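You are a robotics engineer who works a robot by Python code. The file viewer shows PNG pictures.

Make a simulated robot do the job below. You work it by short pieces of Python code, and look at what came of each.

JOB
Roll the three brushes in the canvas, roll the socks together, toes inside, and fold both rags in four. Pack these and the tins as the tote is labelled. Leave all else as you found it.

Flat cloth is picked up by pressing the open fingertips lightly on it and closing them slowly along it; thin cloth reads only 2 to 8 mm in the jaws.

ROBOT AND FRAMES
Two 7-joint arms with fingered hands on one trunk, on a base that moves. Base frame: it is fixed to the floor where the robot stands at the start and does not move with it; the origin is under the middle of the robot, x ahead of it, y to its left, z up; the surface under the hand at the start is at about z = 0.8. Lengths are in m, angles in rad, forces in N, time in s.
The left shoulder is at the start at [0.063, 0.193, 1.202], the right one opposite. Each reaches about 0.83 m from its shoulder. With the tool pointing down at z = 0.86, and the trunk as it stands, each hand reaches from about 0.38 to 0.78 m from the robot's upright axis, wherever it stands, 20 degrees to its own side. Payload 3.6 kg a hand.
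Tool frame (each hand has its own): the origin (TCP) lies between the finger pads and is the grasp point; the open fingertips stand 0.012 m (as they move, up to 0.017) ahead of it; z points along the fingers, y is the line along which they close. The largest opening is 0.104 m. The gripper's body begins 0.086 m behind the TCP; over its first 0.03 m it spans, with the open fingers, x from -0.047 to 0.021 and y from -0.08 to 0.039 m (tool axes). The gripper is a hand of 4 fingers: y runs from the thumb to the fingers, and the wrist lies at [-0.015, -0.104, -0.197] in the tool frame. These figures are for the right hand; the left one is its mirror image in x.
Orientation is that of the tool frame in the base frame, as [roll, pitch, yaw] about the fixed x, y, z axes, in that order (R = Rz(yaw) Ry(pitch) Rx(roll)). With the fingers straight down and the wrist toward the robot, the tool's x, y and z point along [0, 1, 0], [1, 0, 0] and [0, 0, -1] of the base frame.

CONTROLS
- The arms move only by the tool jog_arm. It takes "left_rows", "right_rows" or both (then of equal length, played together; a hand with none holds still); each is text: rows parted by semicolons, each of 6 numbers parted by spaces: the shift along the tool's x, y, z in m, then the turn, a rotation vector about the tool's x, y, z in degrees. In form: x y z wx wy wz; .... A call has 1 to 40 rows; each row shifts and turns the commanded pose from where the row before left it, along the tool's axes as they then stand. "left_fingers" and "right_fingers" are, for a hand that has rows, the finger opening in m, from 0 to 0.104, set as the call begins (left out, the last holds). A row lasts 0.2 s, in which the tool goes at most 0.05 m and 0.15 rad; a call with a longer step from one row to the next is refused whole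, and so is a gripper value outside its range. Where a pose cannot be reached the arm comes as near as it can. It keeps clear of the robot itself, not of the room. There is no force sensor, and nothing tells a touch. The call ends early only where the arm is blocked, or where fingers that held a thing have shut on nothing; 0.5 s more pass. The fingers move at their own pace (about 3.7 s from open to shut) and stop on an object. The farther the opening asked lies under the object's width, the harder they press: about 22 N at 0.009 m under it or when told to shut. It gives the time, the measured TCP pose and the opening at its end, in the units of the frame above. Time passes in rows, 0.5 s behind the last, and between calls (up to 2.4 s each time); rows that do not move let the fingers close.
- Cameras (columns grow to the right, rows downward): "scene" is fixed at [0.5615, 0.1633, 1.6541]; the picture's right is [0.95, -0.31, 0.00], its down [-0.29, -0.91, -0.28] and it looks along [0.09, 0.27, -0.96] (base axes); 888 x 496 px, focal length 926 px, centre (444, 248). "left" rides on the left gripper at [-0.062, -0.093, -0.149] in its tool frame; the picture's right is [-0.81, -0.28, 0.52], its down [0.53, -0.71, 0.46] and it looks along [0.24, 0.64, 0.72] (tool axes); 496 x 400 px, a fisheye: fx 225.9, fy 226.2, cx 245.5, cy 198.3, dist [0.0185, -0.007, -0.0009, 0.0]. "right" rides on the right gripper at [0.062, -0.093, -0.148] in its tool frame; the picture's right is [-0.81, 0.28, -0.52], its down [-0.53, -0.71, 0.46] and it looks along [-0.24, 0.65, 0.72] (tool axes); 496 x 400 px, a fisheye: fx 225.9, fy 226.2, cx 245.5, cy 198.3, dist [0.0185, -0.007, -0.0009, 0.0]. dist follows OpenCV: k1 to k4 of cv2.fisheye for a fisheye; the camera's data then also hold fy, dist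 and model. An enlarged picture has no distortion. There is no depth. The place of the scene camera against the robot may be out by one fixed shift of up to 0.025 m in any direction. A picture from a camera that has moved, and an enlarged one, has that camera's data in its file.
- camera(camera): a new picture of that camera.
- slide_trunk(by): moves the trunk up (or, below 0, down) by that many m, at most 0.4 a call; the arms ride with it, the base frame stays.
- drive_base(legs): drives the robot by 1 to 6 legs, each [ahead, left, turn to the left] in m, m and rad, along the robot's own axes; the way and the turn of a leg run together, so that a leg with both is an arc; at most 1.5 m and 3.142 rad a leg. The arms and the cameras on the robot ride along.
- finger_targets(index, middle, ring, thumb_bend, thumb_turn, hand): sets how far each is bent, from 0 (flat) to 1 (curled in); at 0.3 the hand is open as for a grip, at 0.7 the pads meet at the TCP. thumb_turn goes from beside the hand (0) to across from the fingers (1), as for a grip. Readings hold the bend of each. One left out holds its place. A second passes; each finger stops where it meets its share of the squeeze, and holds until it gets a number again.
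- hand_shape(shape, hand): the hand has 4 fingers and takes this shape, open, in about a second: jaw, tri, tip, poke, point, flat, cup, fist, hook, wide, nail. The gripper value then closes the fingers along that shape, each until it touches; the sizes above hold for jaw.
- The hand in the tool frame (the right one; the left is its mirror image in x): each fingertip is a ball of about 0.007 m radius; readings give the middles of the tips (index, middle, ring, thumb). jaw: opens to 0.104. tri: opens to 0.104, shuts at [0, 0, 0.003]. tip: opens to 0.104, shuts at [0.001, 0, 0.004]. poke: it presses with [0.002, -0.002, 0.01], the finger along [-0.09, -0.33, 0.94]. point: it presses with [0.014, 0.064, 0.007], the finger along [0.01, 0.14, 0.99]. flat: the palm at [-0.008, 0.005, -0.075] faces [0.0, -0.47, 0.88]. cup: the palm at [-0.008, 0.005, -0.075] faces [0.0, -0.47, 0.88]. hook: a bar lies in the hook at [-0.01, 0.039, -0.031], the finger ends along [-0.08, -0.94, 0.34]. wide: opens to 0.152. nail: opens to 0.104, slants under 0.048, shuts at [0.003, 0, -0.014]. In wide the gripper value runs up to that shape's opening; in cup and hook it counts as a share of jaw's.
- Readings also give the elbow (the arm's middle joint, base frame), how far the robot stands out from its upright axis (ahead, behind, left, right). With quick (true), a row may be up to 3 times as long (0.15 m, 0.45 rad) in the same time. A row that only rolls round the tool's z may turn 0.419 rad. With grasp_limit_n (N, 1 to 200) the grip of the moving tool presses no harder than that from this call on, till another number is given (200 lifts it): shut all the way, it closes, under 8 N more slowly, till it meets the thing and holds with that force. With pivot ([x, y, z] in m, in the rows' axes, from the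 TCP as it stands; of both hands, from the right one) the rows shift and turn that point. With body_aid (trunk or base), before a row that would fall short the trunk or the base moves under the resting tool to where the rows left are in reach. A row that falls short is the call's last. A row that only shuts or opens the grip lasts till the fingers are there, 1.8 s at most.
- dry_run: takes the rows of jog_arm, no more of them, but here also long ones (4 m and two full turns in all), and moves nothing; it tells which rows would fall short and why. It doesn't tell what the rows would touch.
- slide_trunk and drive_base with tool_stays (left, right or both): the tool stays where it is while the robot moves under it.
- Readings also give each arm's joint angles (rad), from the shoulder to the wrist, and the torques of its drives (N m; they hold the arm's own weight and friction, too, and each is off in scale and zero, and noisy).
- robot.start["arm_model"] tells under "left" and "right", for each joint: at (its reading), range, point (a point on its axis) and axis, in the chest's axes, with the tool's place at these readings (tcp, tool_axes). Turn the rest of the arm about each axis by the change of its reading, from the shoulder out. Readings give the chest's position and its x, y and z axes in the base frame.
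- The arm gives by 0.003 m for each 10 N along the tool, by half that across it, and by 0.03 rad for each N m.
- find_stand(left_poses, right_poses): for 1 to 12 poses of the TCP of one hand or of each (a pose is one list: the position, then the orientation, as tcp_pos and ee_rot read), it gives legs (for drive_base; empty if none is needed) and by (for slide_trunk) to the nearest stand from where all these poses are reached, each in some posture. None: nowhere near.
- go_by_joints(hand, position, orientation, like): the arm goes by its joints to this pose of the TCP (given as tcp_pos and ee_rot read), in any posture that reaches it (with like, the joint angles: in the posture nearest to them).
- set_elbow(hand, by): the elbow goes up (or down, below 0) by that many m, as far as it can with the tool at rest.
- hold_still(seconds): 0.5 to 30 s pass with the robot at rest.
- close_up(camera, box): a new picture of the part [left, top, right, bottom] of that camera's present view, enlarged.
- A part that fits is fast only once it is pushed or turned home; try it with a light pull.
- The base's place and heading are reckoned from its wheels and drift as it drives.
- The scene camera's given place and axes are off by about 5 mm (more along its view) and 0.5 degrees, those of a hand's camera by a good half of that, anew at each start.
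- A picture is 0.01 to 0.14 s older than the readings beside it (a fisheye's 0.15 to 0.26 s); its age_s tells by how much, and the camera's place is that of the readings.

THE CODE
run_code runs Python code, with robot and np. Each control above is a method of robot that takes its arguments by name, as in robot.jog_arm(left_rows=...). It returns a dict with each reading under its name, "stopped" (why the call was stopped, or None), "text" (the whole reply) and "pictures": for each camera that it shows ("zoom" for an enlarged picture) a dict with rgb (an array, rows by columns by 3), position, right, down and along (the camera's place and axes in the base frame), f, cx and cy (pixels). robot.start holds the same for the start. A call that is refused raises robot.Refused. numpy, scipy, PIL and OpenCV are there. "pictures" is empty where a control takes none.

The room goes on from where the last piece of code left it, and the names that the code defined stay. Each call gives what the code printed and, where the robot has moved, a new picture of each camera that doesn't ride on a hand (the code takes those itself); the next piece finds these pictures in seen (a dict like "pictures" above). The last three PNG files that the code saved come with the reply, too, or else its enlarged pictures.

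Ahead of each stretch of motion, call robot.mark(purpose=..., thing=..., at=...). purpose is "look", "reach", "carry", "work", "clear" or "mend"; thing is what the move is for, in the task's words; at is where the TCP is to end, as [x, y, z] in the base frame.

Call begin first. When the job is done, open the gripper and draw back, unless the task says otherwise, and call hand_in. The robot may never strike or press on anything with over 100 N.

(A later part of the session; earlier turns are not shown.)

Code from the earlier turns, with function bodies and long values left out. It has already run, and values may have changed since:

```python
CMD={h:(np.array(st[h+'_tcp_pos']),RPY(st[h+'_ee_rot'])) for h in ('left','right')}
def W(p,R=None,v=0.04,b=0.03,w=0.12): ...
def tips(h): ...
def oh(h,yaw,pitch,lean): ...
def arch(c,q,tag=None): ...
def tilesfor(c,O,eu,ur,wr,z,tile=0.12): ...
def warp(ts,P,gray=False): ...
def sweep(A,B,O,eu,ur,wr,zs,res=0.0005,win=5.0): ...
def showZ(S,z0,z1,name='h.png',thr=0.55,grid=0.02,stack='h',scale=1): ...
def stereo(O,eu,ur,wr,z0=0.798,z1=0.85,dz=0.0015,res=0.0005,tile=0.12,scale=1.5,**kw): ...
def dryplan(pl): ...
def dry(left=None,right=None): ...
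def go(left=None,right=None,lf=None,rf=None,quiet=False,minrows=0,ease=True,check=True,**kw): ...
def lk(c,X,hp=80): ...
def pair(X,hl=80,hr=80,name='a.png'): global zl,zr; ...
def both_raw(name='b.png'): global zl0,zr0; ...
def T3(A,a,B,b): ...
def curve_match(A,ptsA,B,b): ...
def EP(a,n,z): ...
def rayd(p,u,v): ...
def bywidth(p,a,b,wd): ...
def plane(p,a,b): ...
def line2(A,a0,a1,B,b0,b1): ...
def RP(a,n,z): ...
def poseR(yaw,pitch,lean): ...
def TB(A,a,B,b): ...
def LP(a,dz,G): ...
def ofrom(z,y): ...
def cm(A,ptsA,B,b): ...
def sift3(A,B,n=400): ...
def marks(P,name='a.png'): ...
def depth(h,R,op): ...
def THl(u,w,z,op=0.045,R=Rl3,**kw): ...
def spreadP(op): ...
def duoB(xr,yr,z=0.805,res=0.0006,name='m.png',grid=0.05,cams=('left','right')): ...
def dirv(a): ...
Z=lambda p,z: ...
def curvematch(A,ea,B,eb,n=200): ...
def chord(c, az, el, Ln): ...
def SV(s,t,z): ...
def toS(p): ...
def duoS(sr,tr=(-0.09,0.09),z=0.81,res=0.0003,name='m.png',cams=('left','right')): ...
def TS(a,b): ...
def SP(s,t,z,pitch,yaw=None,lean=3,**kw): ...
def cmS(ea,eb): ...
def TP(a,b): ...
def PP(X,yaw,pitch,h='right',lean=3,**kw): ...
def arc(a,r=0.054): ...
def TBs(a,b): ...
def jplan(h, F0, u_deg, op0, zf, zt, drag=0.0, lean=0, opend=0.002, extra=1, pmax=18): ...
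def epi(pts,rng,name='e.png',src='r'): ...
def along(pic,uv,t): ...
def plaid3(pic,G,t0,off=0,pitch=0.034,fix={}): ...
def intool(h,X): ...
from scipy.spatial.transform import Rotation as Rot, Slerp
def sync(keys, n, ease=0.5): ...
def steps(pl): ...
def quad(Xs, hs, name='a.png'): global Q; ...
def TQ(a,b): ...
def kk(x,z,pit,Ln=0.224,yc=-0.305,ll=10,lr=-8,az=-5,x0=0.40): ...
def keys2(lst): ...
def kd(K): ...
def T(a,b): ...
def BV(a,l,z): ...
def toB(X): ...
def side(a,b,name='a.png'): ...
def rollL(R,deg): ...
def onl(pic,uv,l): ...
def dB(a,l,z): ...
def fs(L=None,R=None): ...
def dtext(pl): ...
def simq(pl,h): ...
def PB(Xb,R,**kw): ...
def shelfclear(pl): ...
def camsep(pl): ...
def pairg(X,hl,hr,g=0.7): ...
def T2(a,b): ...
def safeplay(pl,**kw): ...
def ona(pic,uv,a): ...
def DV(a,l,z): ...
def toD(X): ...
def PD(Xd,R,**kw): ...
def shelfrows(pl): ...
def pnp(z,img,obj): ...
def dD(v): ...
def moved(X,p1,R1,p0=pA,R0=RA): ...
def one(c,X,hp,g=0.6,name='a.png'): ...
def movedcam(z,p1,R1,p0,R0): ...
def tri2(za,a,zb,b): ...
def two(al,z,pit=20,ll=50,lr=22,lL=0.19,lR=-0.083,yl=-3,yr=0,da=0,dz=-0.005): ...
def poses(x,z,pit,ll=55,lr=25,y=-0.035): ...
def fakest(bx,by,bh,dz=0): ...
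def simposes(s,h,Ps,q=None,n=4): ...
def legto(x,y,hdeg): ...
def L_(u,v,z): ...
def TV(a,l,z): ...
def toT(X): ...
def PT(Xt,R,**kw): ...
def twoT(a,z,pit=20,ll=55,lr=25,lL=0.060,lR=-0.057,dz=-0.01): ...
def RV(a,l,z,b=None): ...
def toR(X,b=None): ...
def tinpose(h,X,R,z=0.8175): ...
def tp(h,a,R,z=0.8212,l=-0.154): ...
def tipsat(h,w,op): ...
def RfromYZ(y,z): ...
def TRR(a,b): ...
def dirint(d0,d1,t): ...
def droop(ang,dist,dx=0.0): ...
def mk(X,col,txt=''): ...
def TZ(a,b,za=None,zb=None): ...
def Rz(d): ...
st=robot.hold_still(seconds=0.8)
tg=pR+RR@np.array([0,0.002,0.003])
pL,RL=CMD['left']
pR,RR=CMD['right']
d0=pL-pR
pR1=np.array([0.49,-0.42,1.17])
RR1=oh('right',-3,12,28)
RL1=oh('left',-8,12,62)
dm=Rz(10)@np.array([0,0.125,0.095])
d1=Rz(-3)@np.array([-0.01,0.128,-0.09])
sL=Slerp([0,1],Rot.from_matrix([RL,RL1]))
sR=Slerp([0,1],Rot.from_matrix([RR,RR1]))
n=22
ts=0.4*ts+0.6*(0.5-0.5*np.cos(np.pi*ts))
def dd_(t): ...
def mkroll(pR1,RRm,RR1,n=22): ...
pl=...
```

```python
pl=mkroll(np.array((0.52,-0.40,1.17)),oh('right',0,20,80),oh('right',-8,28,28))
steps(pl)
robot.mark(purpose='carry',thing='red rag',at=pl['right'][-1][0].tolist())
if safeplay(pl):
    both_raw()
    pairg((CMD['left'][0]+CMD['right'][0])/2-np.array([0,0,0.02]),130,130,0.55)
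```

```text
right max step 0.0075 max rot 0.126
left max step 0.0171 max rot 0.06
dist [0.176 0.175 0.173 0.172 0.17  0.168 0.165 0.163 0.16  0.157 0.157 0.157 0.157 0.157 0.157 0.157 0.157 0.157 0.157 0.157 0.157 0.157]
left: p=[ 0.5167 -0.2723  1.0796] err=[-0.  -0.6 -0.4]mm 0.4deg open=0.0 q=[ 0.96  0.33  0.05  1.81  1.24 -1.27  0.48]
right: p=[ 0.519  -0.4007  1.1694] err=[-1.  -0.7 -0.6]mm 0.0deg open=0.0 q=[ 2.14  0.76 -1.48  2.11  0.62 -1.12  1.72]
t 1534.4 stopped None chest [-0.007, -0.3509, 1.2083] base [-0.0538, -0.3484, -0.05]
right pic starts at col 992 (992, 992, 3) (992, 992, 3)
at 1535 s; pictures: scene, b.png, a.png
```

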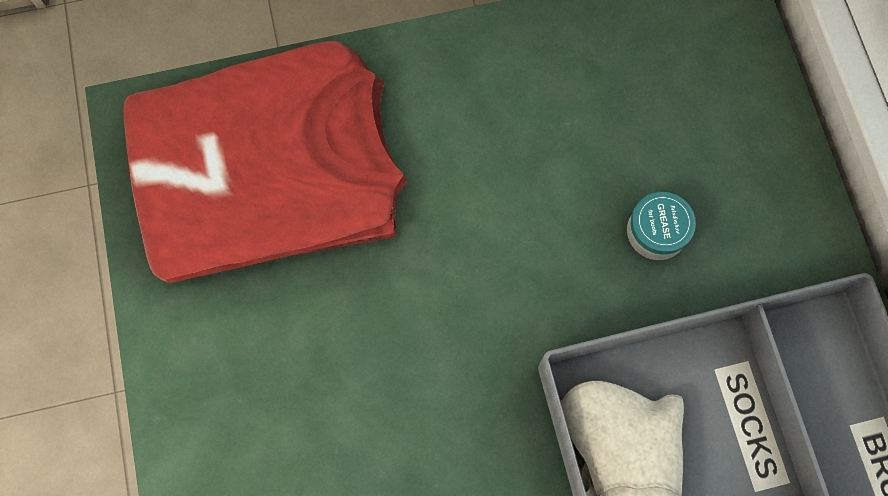

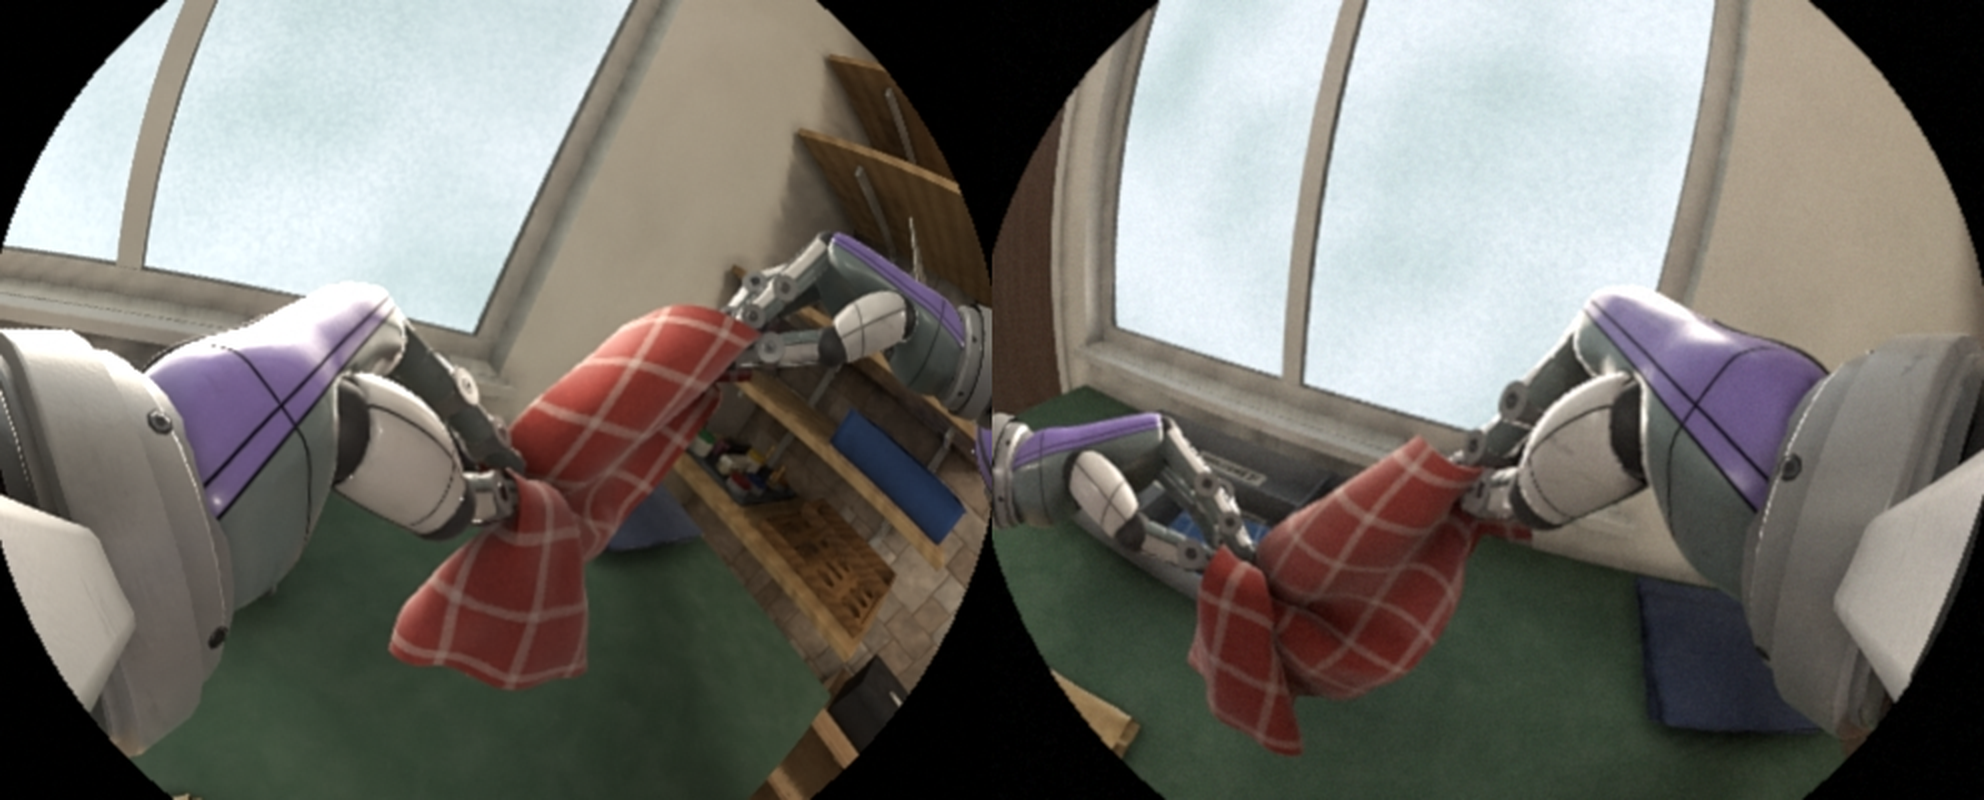

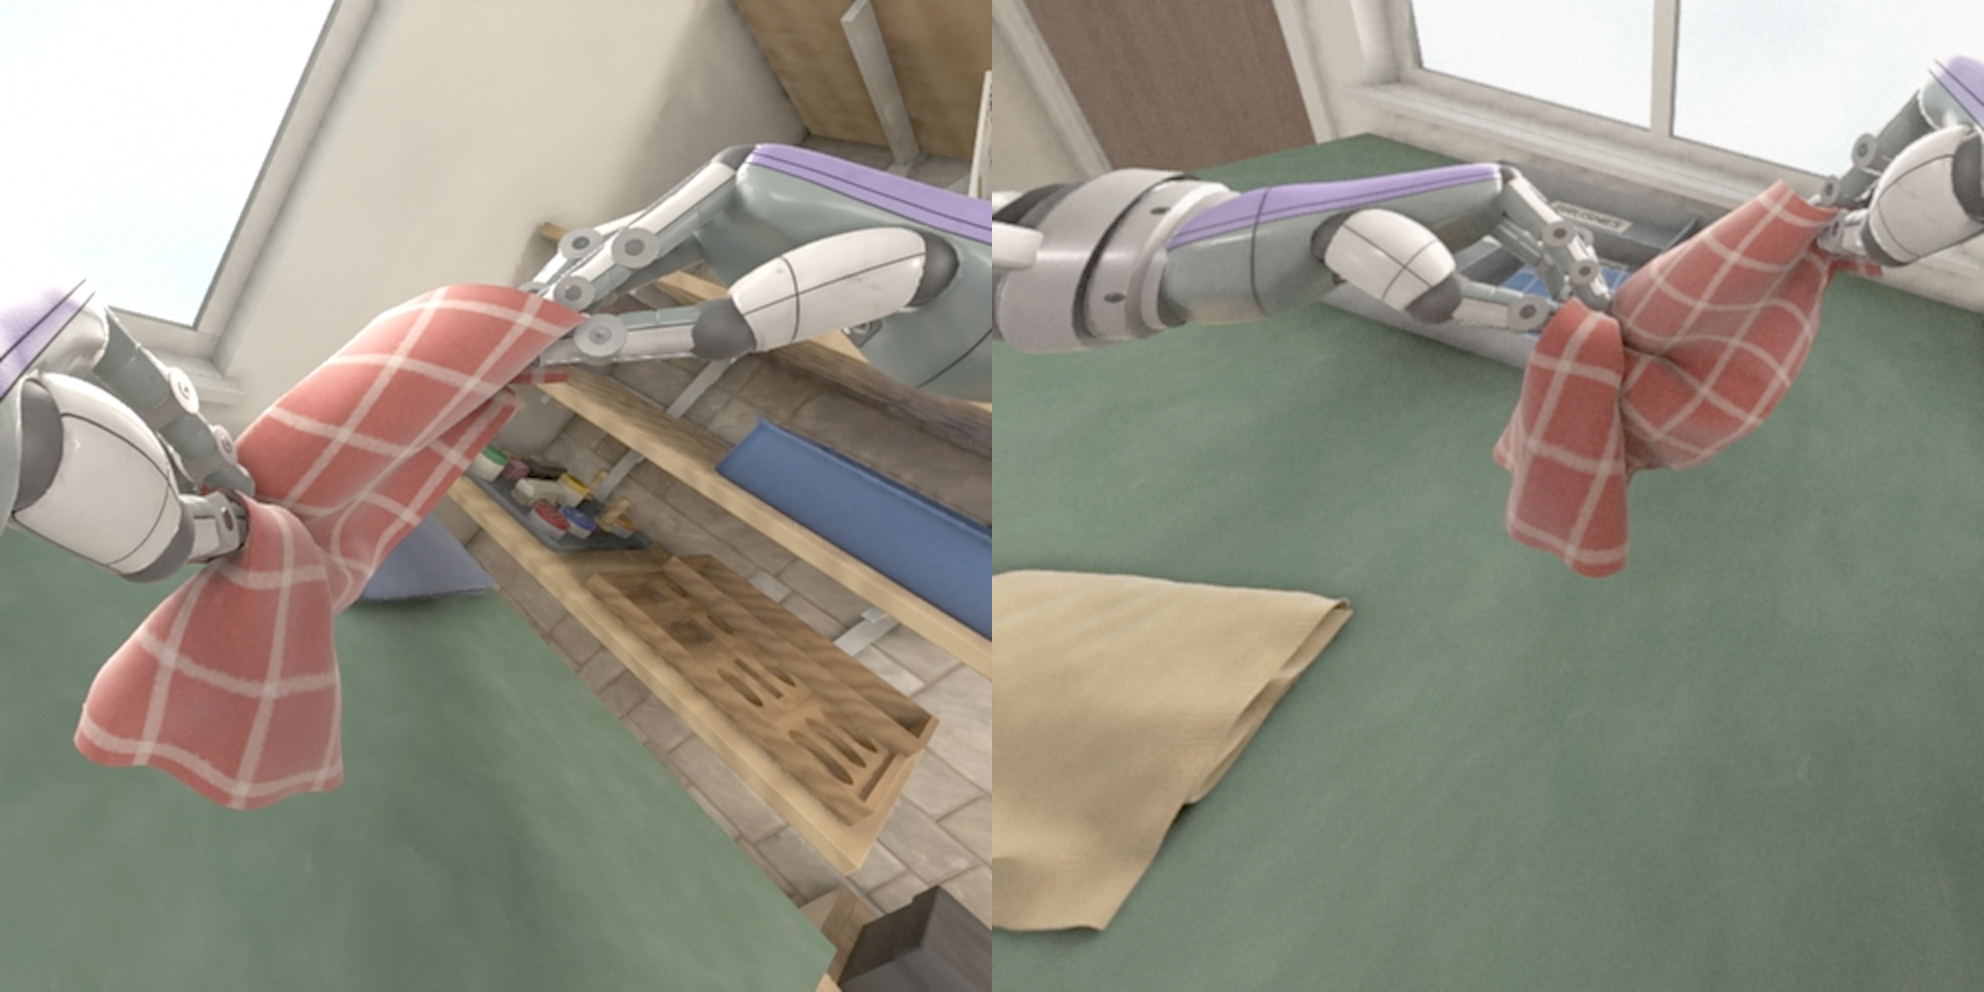

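```python
pL,RL=CMD['left']
tg=pL+np.array([0.005,0.03,0.015])
robot.mark(purpose='clear',thing='red rag',at=tg.tolist())
pl=sync({'left':[W(pL,RL),W(tg,RL)]},9)
safeplay(pl,lf=0.06)
st=robot.hold_still(seconds=1.5)
both_raw()
pairg(CMD['right'][0]+np.array([0,0.02,-0.10]),120,120,0.55)
```

```text
left: p=[ 0.5217 -0.2419  1.0946] err=[-0.  -0.2 -0.4]mm 0.2deg open=0.0617 q=[ 1.    0.38  0.09  1.76  1.31 -1.31  0.46]
right: p=[ 0.5189 -0.4009  1.1691] err=[-1.1 -0.9 -0.9]mm 0.1deg open=0.0 q=[ 2.14  0.77 -1.48  2.12  0.61 -1.12  1.72]
t 1538.2 stopped None chest [-0.0069, -0.3508, 1.2083] base [-0.0537, -0.3484, -0.05]
right pic starts at col 992 (992, 992, 3) (992, 992, 3)
at 1542 s; pictures: scene, b.png, a.png
```

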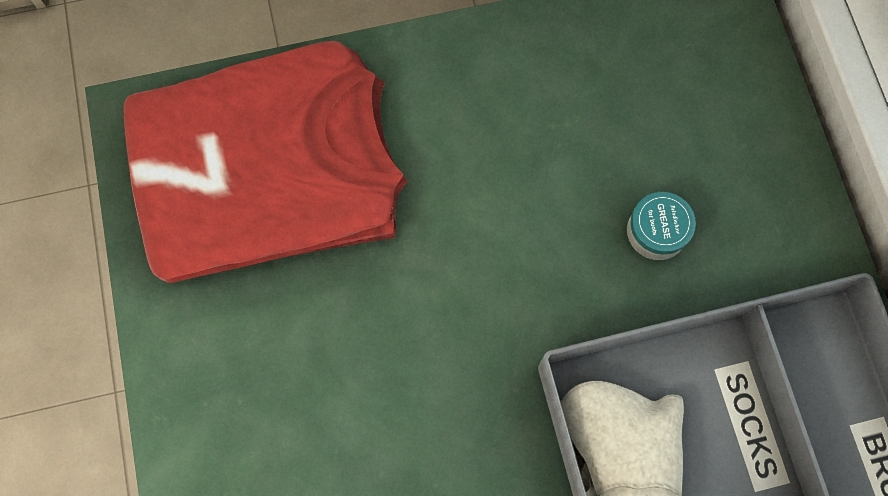

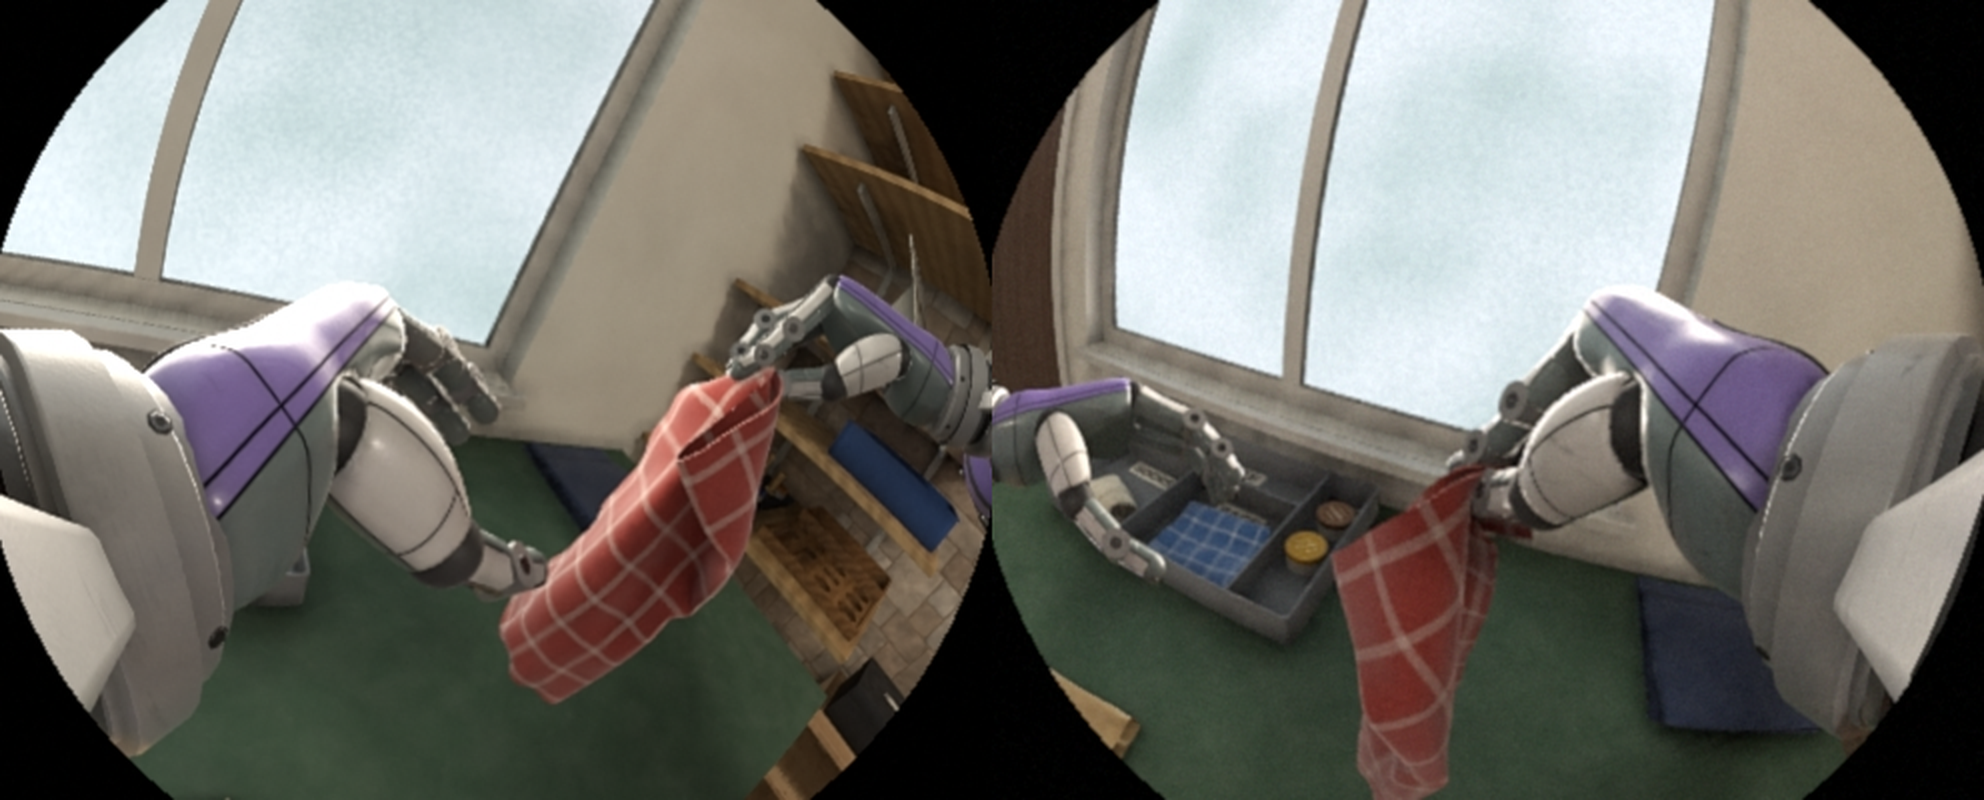

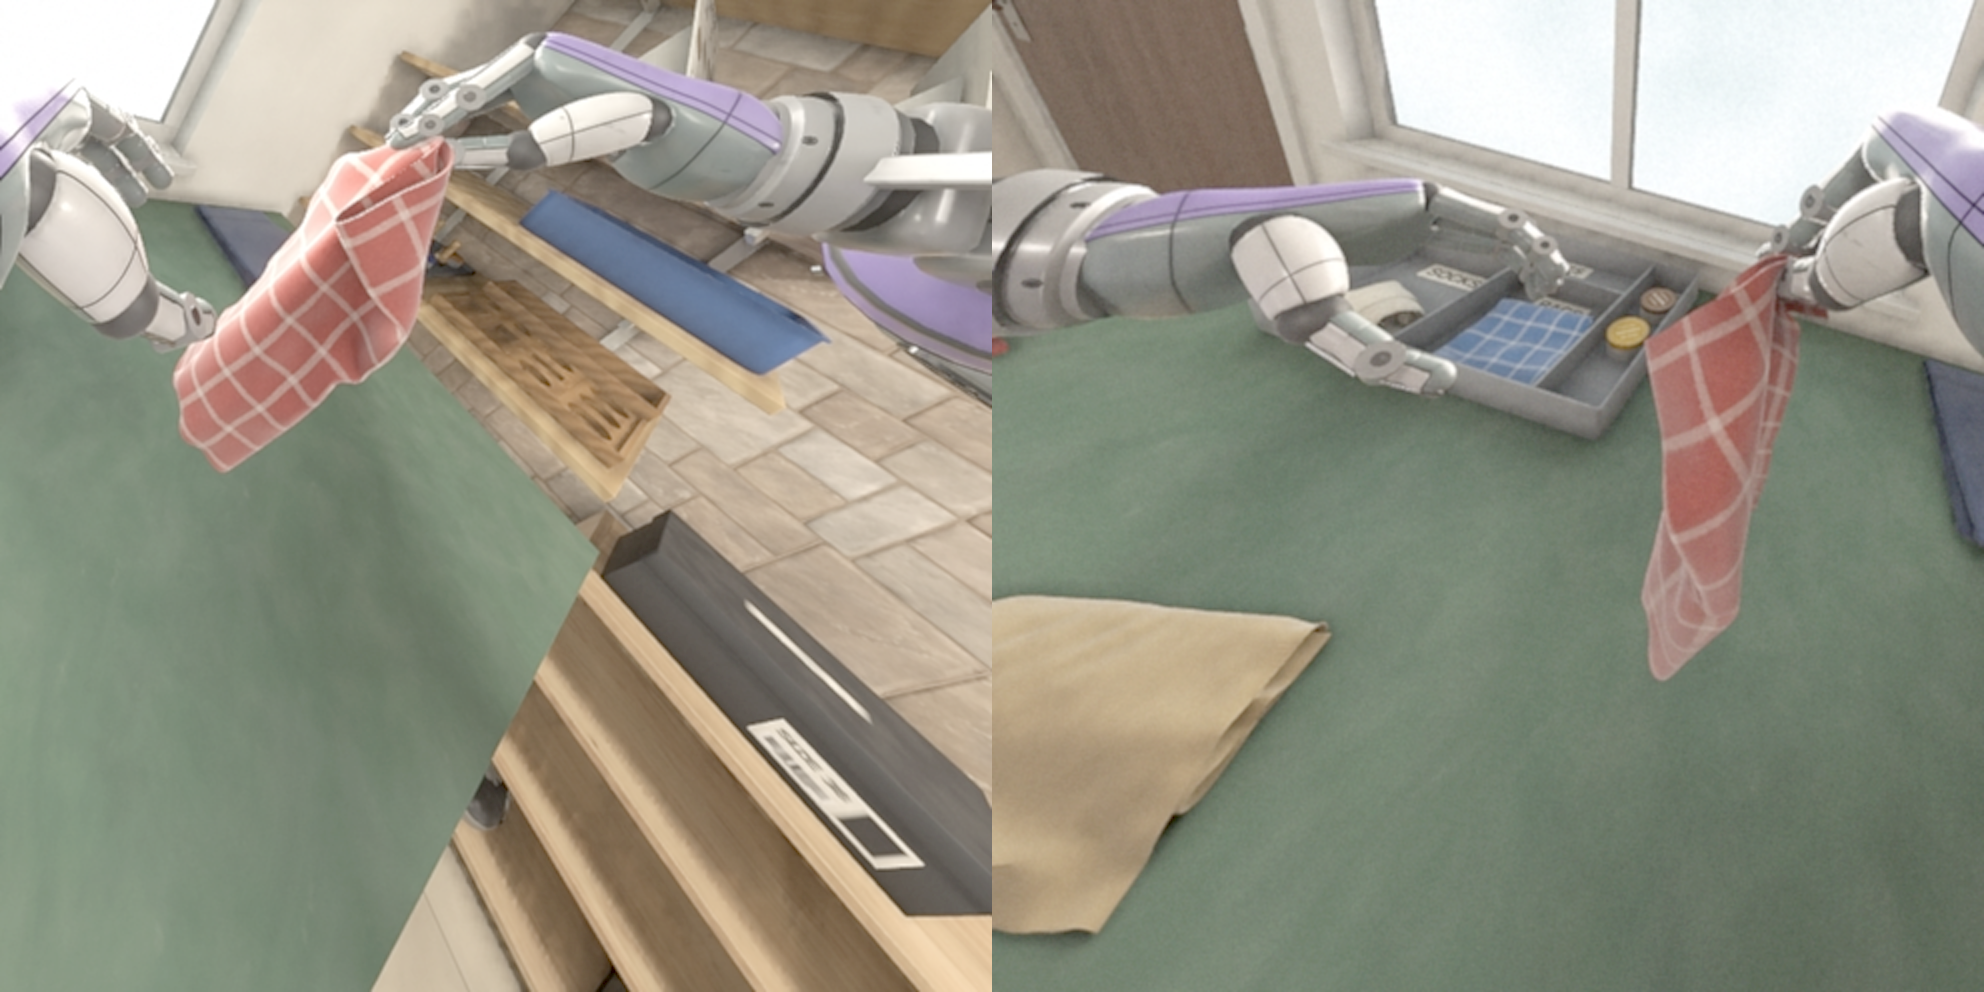

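```python
X,e=TBs((337,213),(1647,345)); print(X,e,X-CMD['right'][0])
pairg(X+np.array([0.01,-0.02,-0.0]),62,62,0.55)
```

```text
[ 0.5017 -0.3405  1.123 ] [0.0034 0.0034] [-0.0183  0.0595 -0.047 ]
right pic starts at col 992 (992, 992, 3) (992, 992, 3)
at 1542 s; pictures: a.png
```

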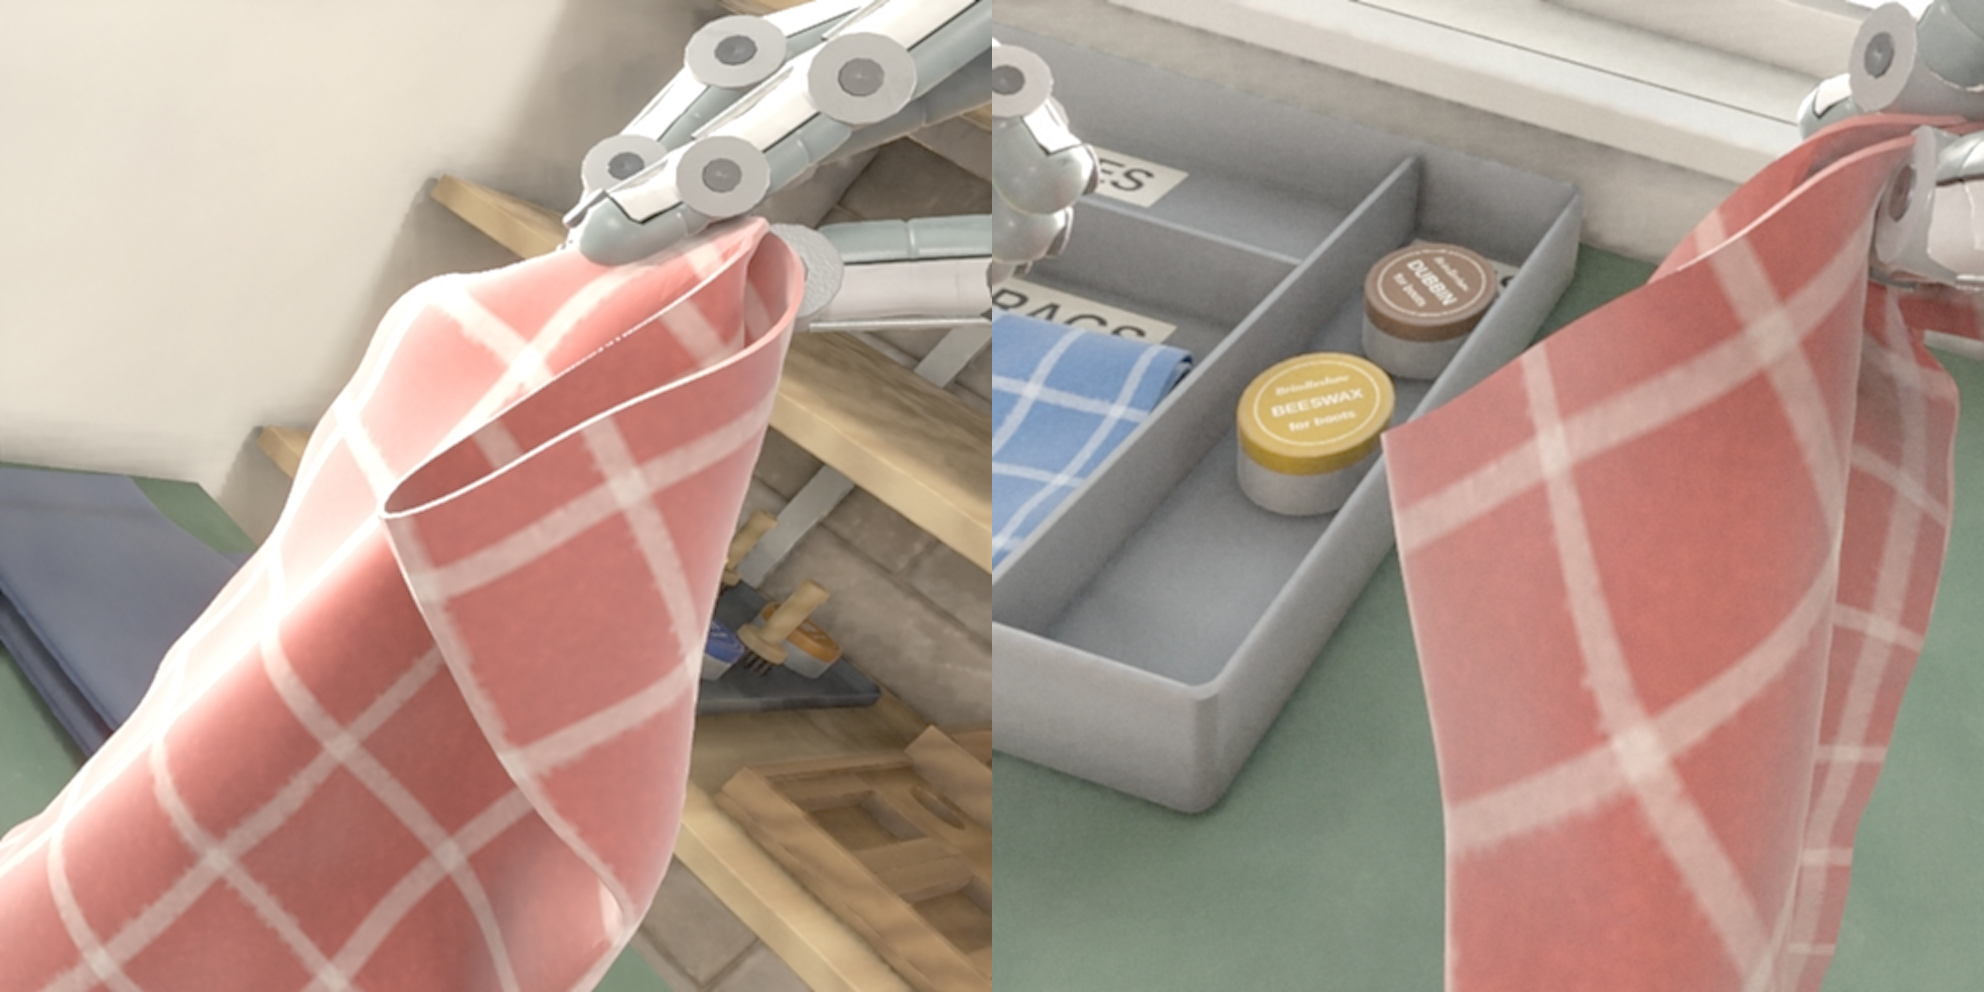

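```python
pR,RR=CMD['right']
Q={}
for nm,a,b in [("M",(385,515),(1385,433)),('xa',(622,487),(1547,452)),('xb',(690,675),(1640,757)),('c1',(430,590),(1402,530)),('c2',(520,770),(1447,835)),('h1',(592,422),(1533,345)),('xc',(765,422),(1770,350))]:
    X,e=TBs(a,b); Q[nm]=X; print(nm,(X-pR).round(4),e)
A=np.array([Q[k] for k in ('M','xa','xb','c1','c2','h1')]); c=A.mean(0); nrm=np.linalg.svd(A-c)[2][2]; nrm*=np.sign(nrm[0]+nrm[1]); print('normal',nrm.round(2))
u=Q['c2']-Q['M']; u/=np.linalg.norm(u); v=Q['h1']-Q['M']; v/=np.linalg.norm(v); print('crest',u.round(2),'hem',v.round(2))
print((tips('right')-pR).round(3))
```

```text
M [-0.0179  0.0611 -0.0488] [0.0001 0.0001]
xa [-0.0346  0.0352 -0.0288] [0. 0.]
xb [-0.0547  0.016  -0.0507] [0.0011 0.0011]
c1 [-0.0277  0.0544 -0.0553] [0.0008 0.0008]
c2 [-0.051   0.0374 -0.075 ] [0.0004 0.0004]
h1 [-0.0263  0.0406 -0.0217] [0.0005 0.0005]
xc [-0.036   0.0114 -0.0098] [0.003 0.003]
normal [ 0.74 -0.6  -0.29]
crest [-0.68 -0.49 -0.54] hem [-0.24 -0.59  0.77]
[[-0.001  0.009  0.   ]
 [ 0.006 -0.01  -0.007]
 [ 0.002 -0.027 -0.012]
 [-0.005  0.001 -0.007]]
at 1542 s; pictures: none, as the robot has not moved
```

```python
zt=u*np.cos(np.radians(25))+v*np.sin(np.radians(25))
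yt=nrm+np.array([0,0.05,0.1]); yt/=np.linalg.norm(yt)
RLg=RfromYZ(yt,zt); print(RLg.round(2))
Gp=Q['M']+0.021*u+0.022*v+0.003*nrm
GL=Gp-RLg[:,2]*0.0035
for k in Q: print(k,(RLg.T@(Q[k]-GL)).round(3))
print('right tips',((tips('right')-GL)@RLg).round(3).tolist())
preL=GL-RLg[:,2]*0.05
pl=sync({'left':[W(preL,RLg)]},12)
steps(pl); print(dtext(pl),camsep(pl),simq(pl,'left').round(2)[[5,-1]]); print('from',CMD['left'][0],'to',preL)
robot.mark(purpose='reach',thing='red rag',at=GL.tolist())
if safeplay(pl,lf=0.038):
    pairg(Gp,70,70,0.55)
```

```text
[[-0.04  0.79 -0.62]
 [ 0.27 -0.59 -0.76]
 [-0.96 -0.2  -0.19]]
M [ 0.011  0.    -0.025]
xa [-0.015 -0.002  0.001]
xb [ 0.002 -0.002  0.032]
c1 [ 0.016 -0.002 -0.013]
c2 [ 0.031 -0.007  0.018]
h1 [-0.021 -0.    -0.01 ]
xc [-0.04   0.007  0.016]
right tips [[-0.051, 0.034, -0.006], [-0.05, 0.052, 0.006], [-0.05, 0.06, 0.022], [-0.046, 0.037, 0.005]]
left max step 0.0097 max rot 0.075
['every row is in reach'] 0.2802657142361899 [[ 1.22  0.34 -0.02  1.49  1.46 -1.51  0.54  0.    0.  ]
 [ 1.43  0.23 -0.11  1.12  1.57 -1.69  0.57  0.    0.  ]]
from [ 0.52171271 -0.24165206  1.095     ] to [ 0.51770629 -0.3230024   1.13608334]
left: p=[ 0.5177 -0.3238  1.1358] err=[-0.  -0.8 -0.3]mm 0.3deg open=0.0376 q=[ 1.43  0.24 -0.11  1.13  1.58 -1.68  0.58]
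right: p=[ 0.5189 -0.4009  1.1692] err=[-1.1 -0.9 -0.8]mm 0.1deg open=0.0 q=[ 2.14  0.77 -1.48  2.12  0.61 -1.12  1.72]
t 1544.8 stopped None chest [-0.0069, -0.3509, 1.2083] base [-0.0537, -0.3484, -0.05]
right pic starts at col 992 (992, 992, 3) (992, 992, 3)
at 1545 s; pictures: scene, a.png
```

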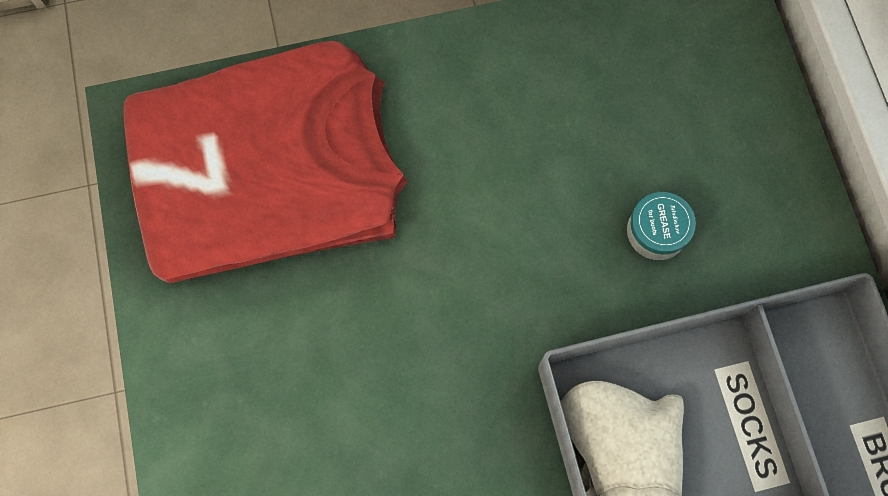

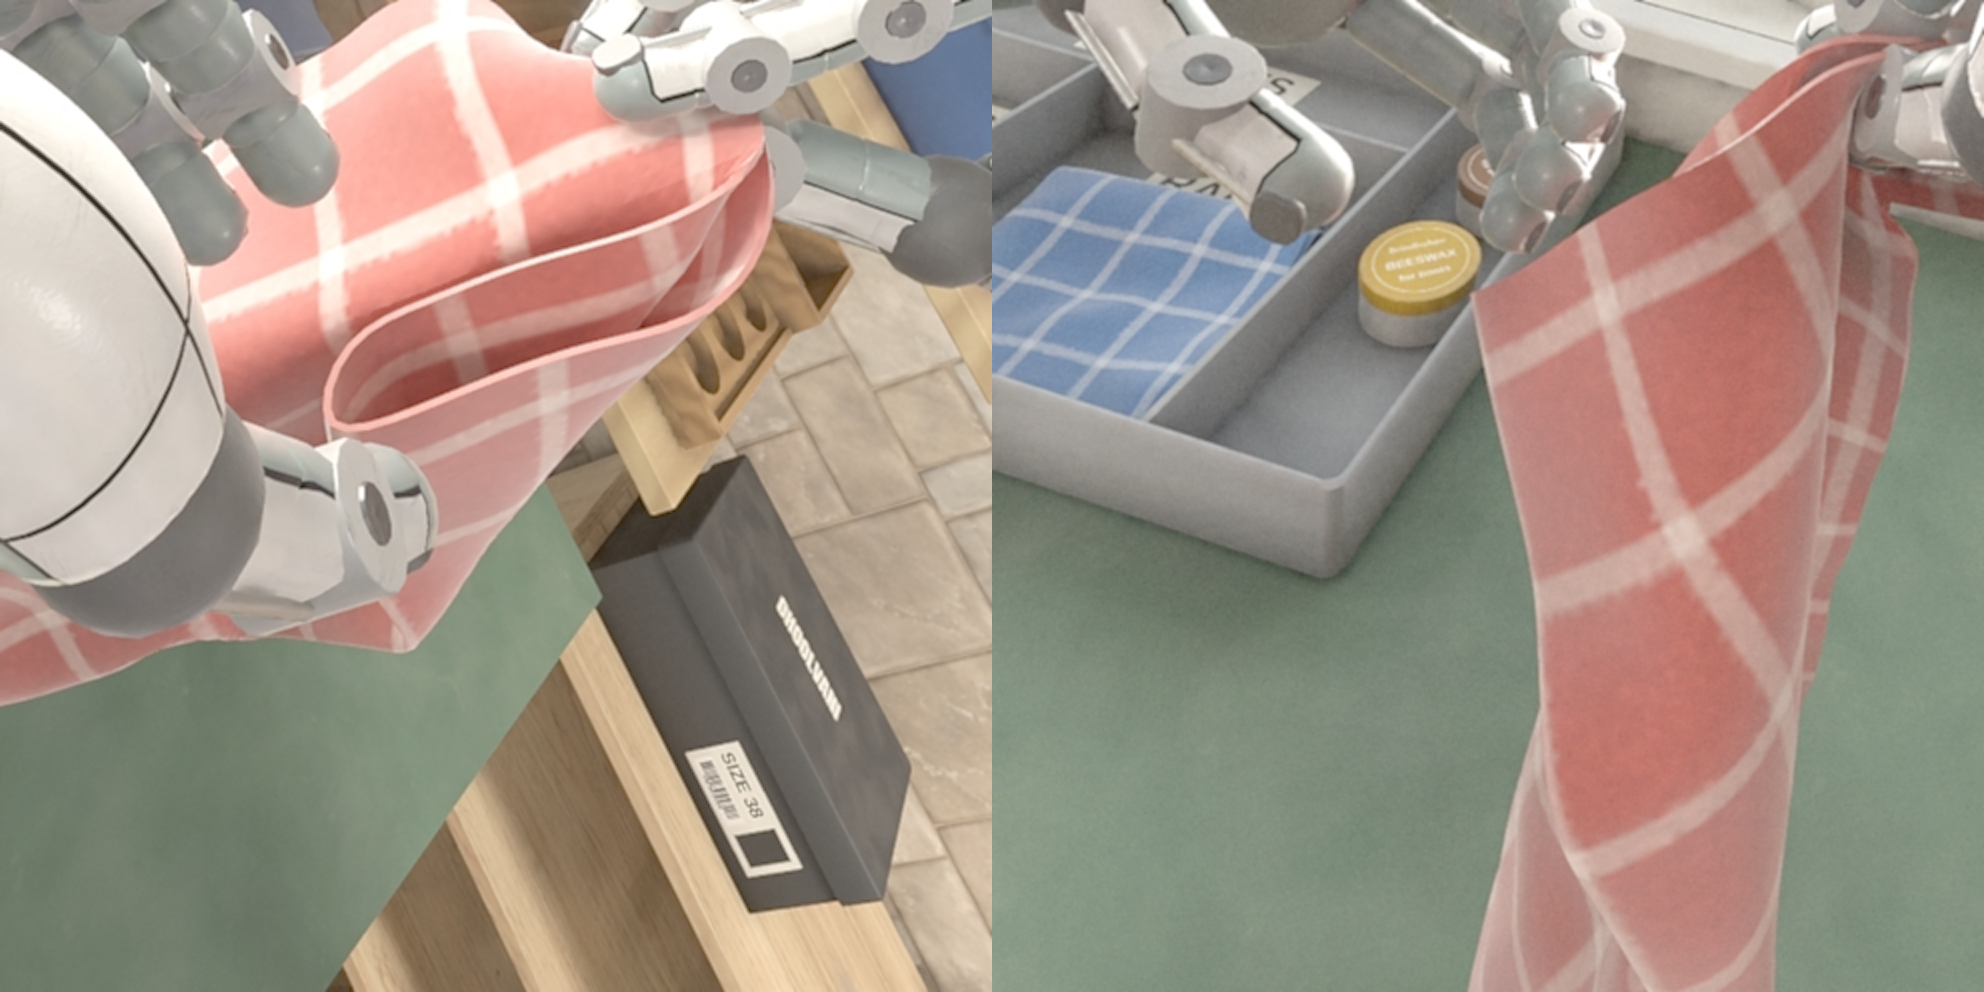

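```python
for nm,a,b in [("M",(335,428),(1474,293)),('xa',(553,405),(1603,300)),('h1',(548,358),(1587,225))]:
    X,e=TBs(a,b); print(nm,e,(RLg.T@(X-GL)).round(4))
GL2=GL+RLg@np.array([0,0.003,0.004])
pl=sync({'left':[W(GL2,RLg)]},7)
if safeplay(pl):
    pairg(Gp,60,60,0.55)
```

```text
M [0.0004 0.0004] [ 0.0102 -0.0018 -0.0232]
xa [0.0006 0.0006] [-0.016  -0.0036  0.0024]
h1 [0.0003 0.0003] [-0.0207 -0.0015 -0.0083]
left: p=[ 0.4867 -0.3667  1.1254] err=[-0.  -0.7  0.1]mm 0.4deg open=0.0376 q=[ 1.31  0.22 -0.19  1.35  1.59 -1.57  0.68]
right: p=[ 0.5188 -0.401   1.1691] err=[-1.2 -1.  -0.9]mm 0.1deg open=0.0 q=[ 2.13  0.77 -1.48  2.12  0.61 -1.12  1.73]
t 1546.4 stopped None chest [-0.0074, -0.3509, 1.2102] base [-0.0537, -0.3484, -0.05]
right pic starts at col 992 (992, 992, 3) (992, 992, 3)
at 1547 s; pictures: scene, a.png
```

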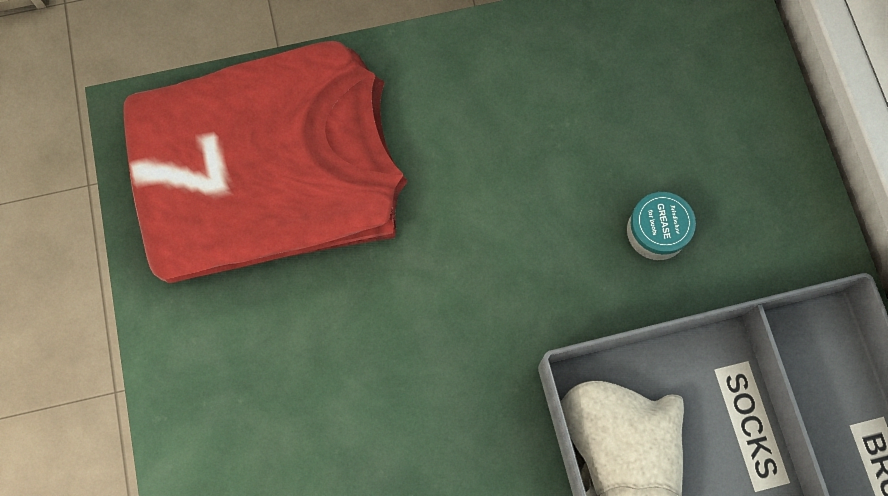

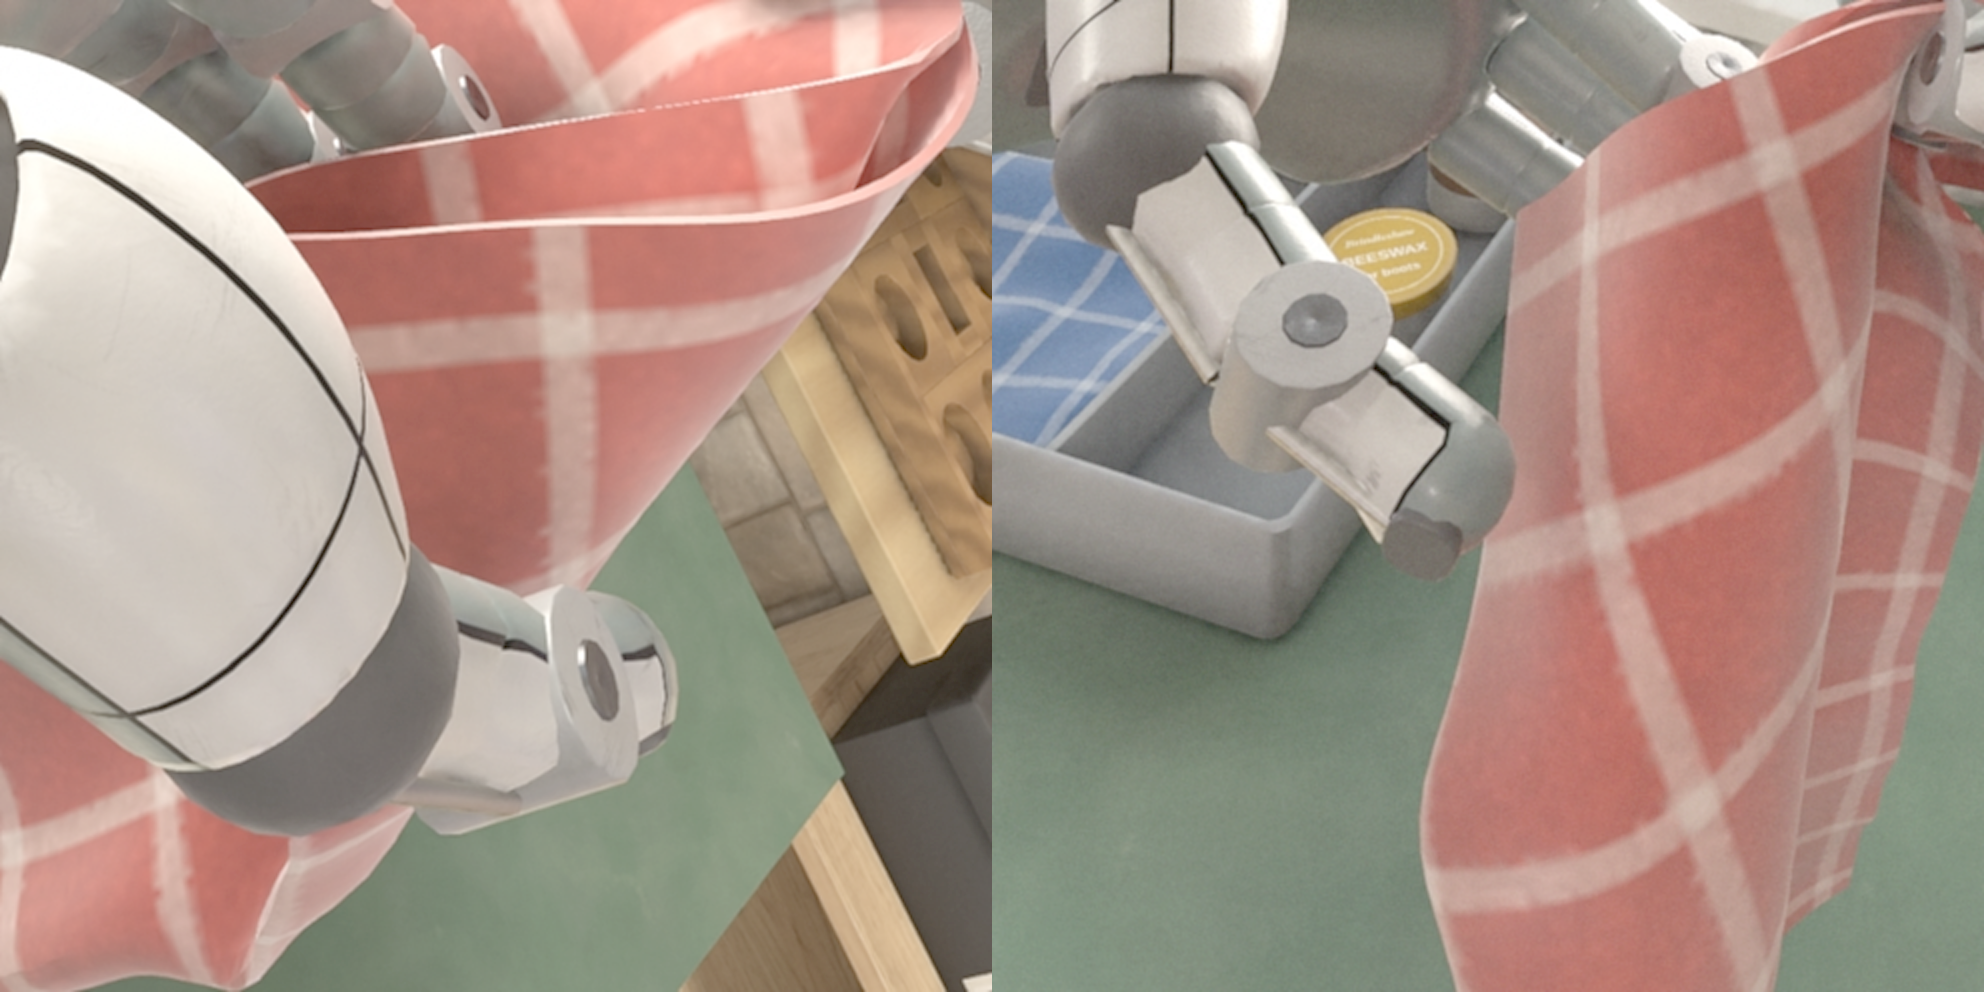

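```python
robot.mark(purpose='work',thing='red rag',at=GL2.tolist())
pl=sync({'left':[W(GL2+RLg@np.array([0,-0.002,0]),RLg)]},8)
safeplay(pl,lf=0.0,grasp_limit_n=15)
print(st['left_fingertips'])
pairg(Gp+np.array([0.01,-0.02,0.01]),75,75,0.55)
```

```text
left: p=[ 0.4852 -0.3662  1.1256] err=[ 0.  -1.4 -0.1]mm 0.4deg open=0.0 q=[ 1.31  0.22 -0.19  1.36  1.59 -1.58  0.69]
right: p=[ 0.5189 -0.4008  1.169 ] err=[-1.1 -0.8 -1. ]mm 0.1deg open=0.0 q=[ 2.13  0.77 -1.48  2.12  0.61 -1.12  1.73]
t 1551.1 stopped None chest [-0.0074, -0.3509, 1.2102] base [-0.0537, -0.3484, -0.05]
[[-0.012, 0.0009, 0.0042], [0.0115, 0.0035, 0.0047], [0.0274, -0.0008, -0.0004], [0.0011, -0.0071, 0.0041]]
right pic starts at col 992 (992, 992, 3) (992, 992, 3)
at 1551 s; pictures: scene, a.png
```

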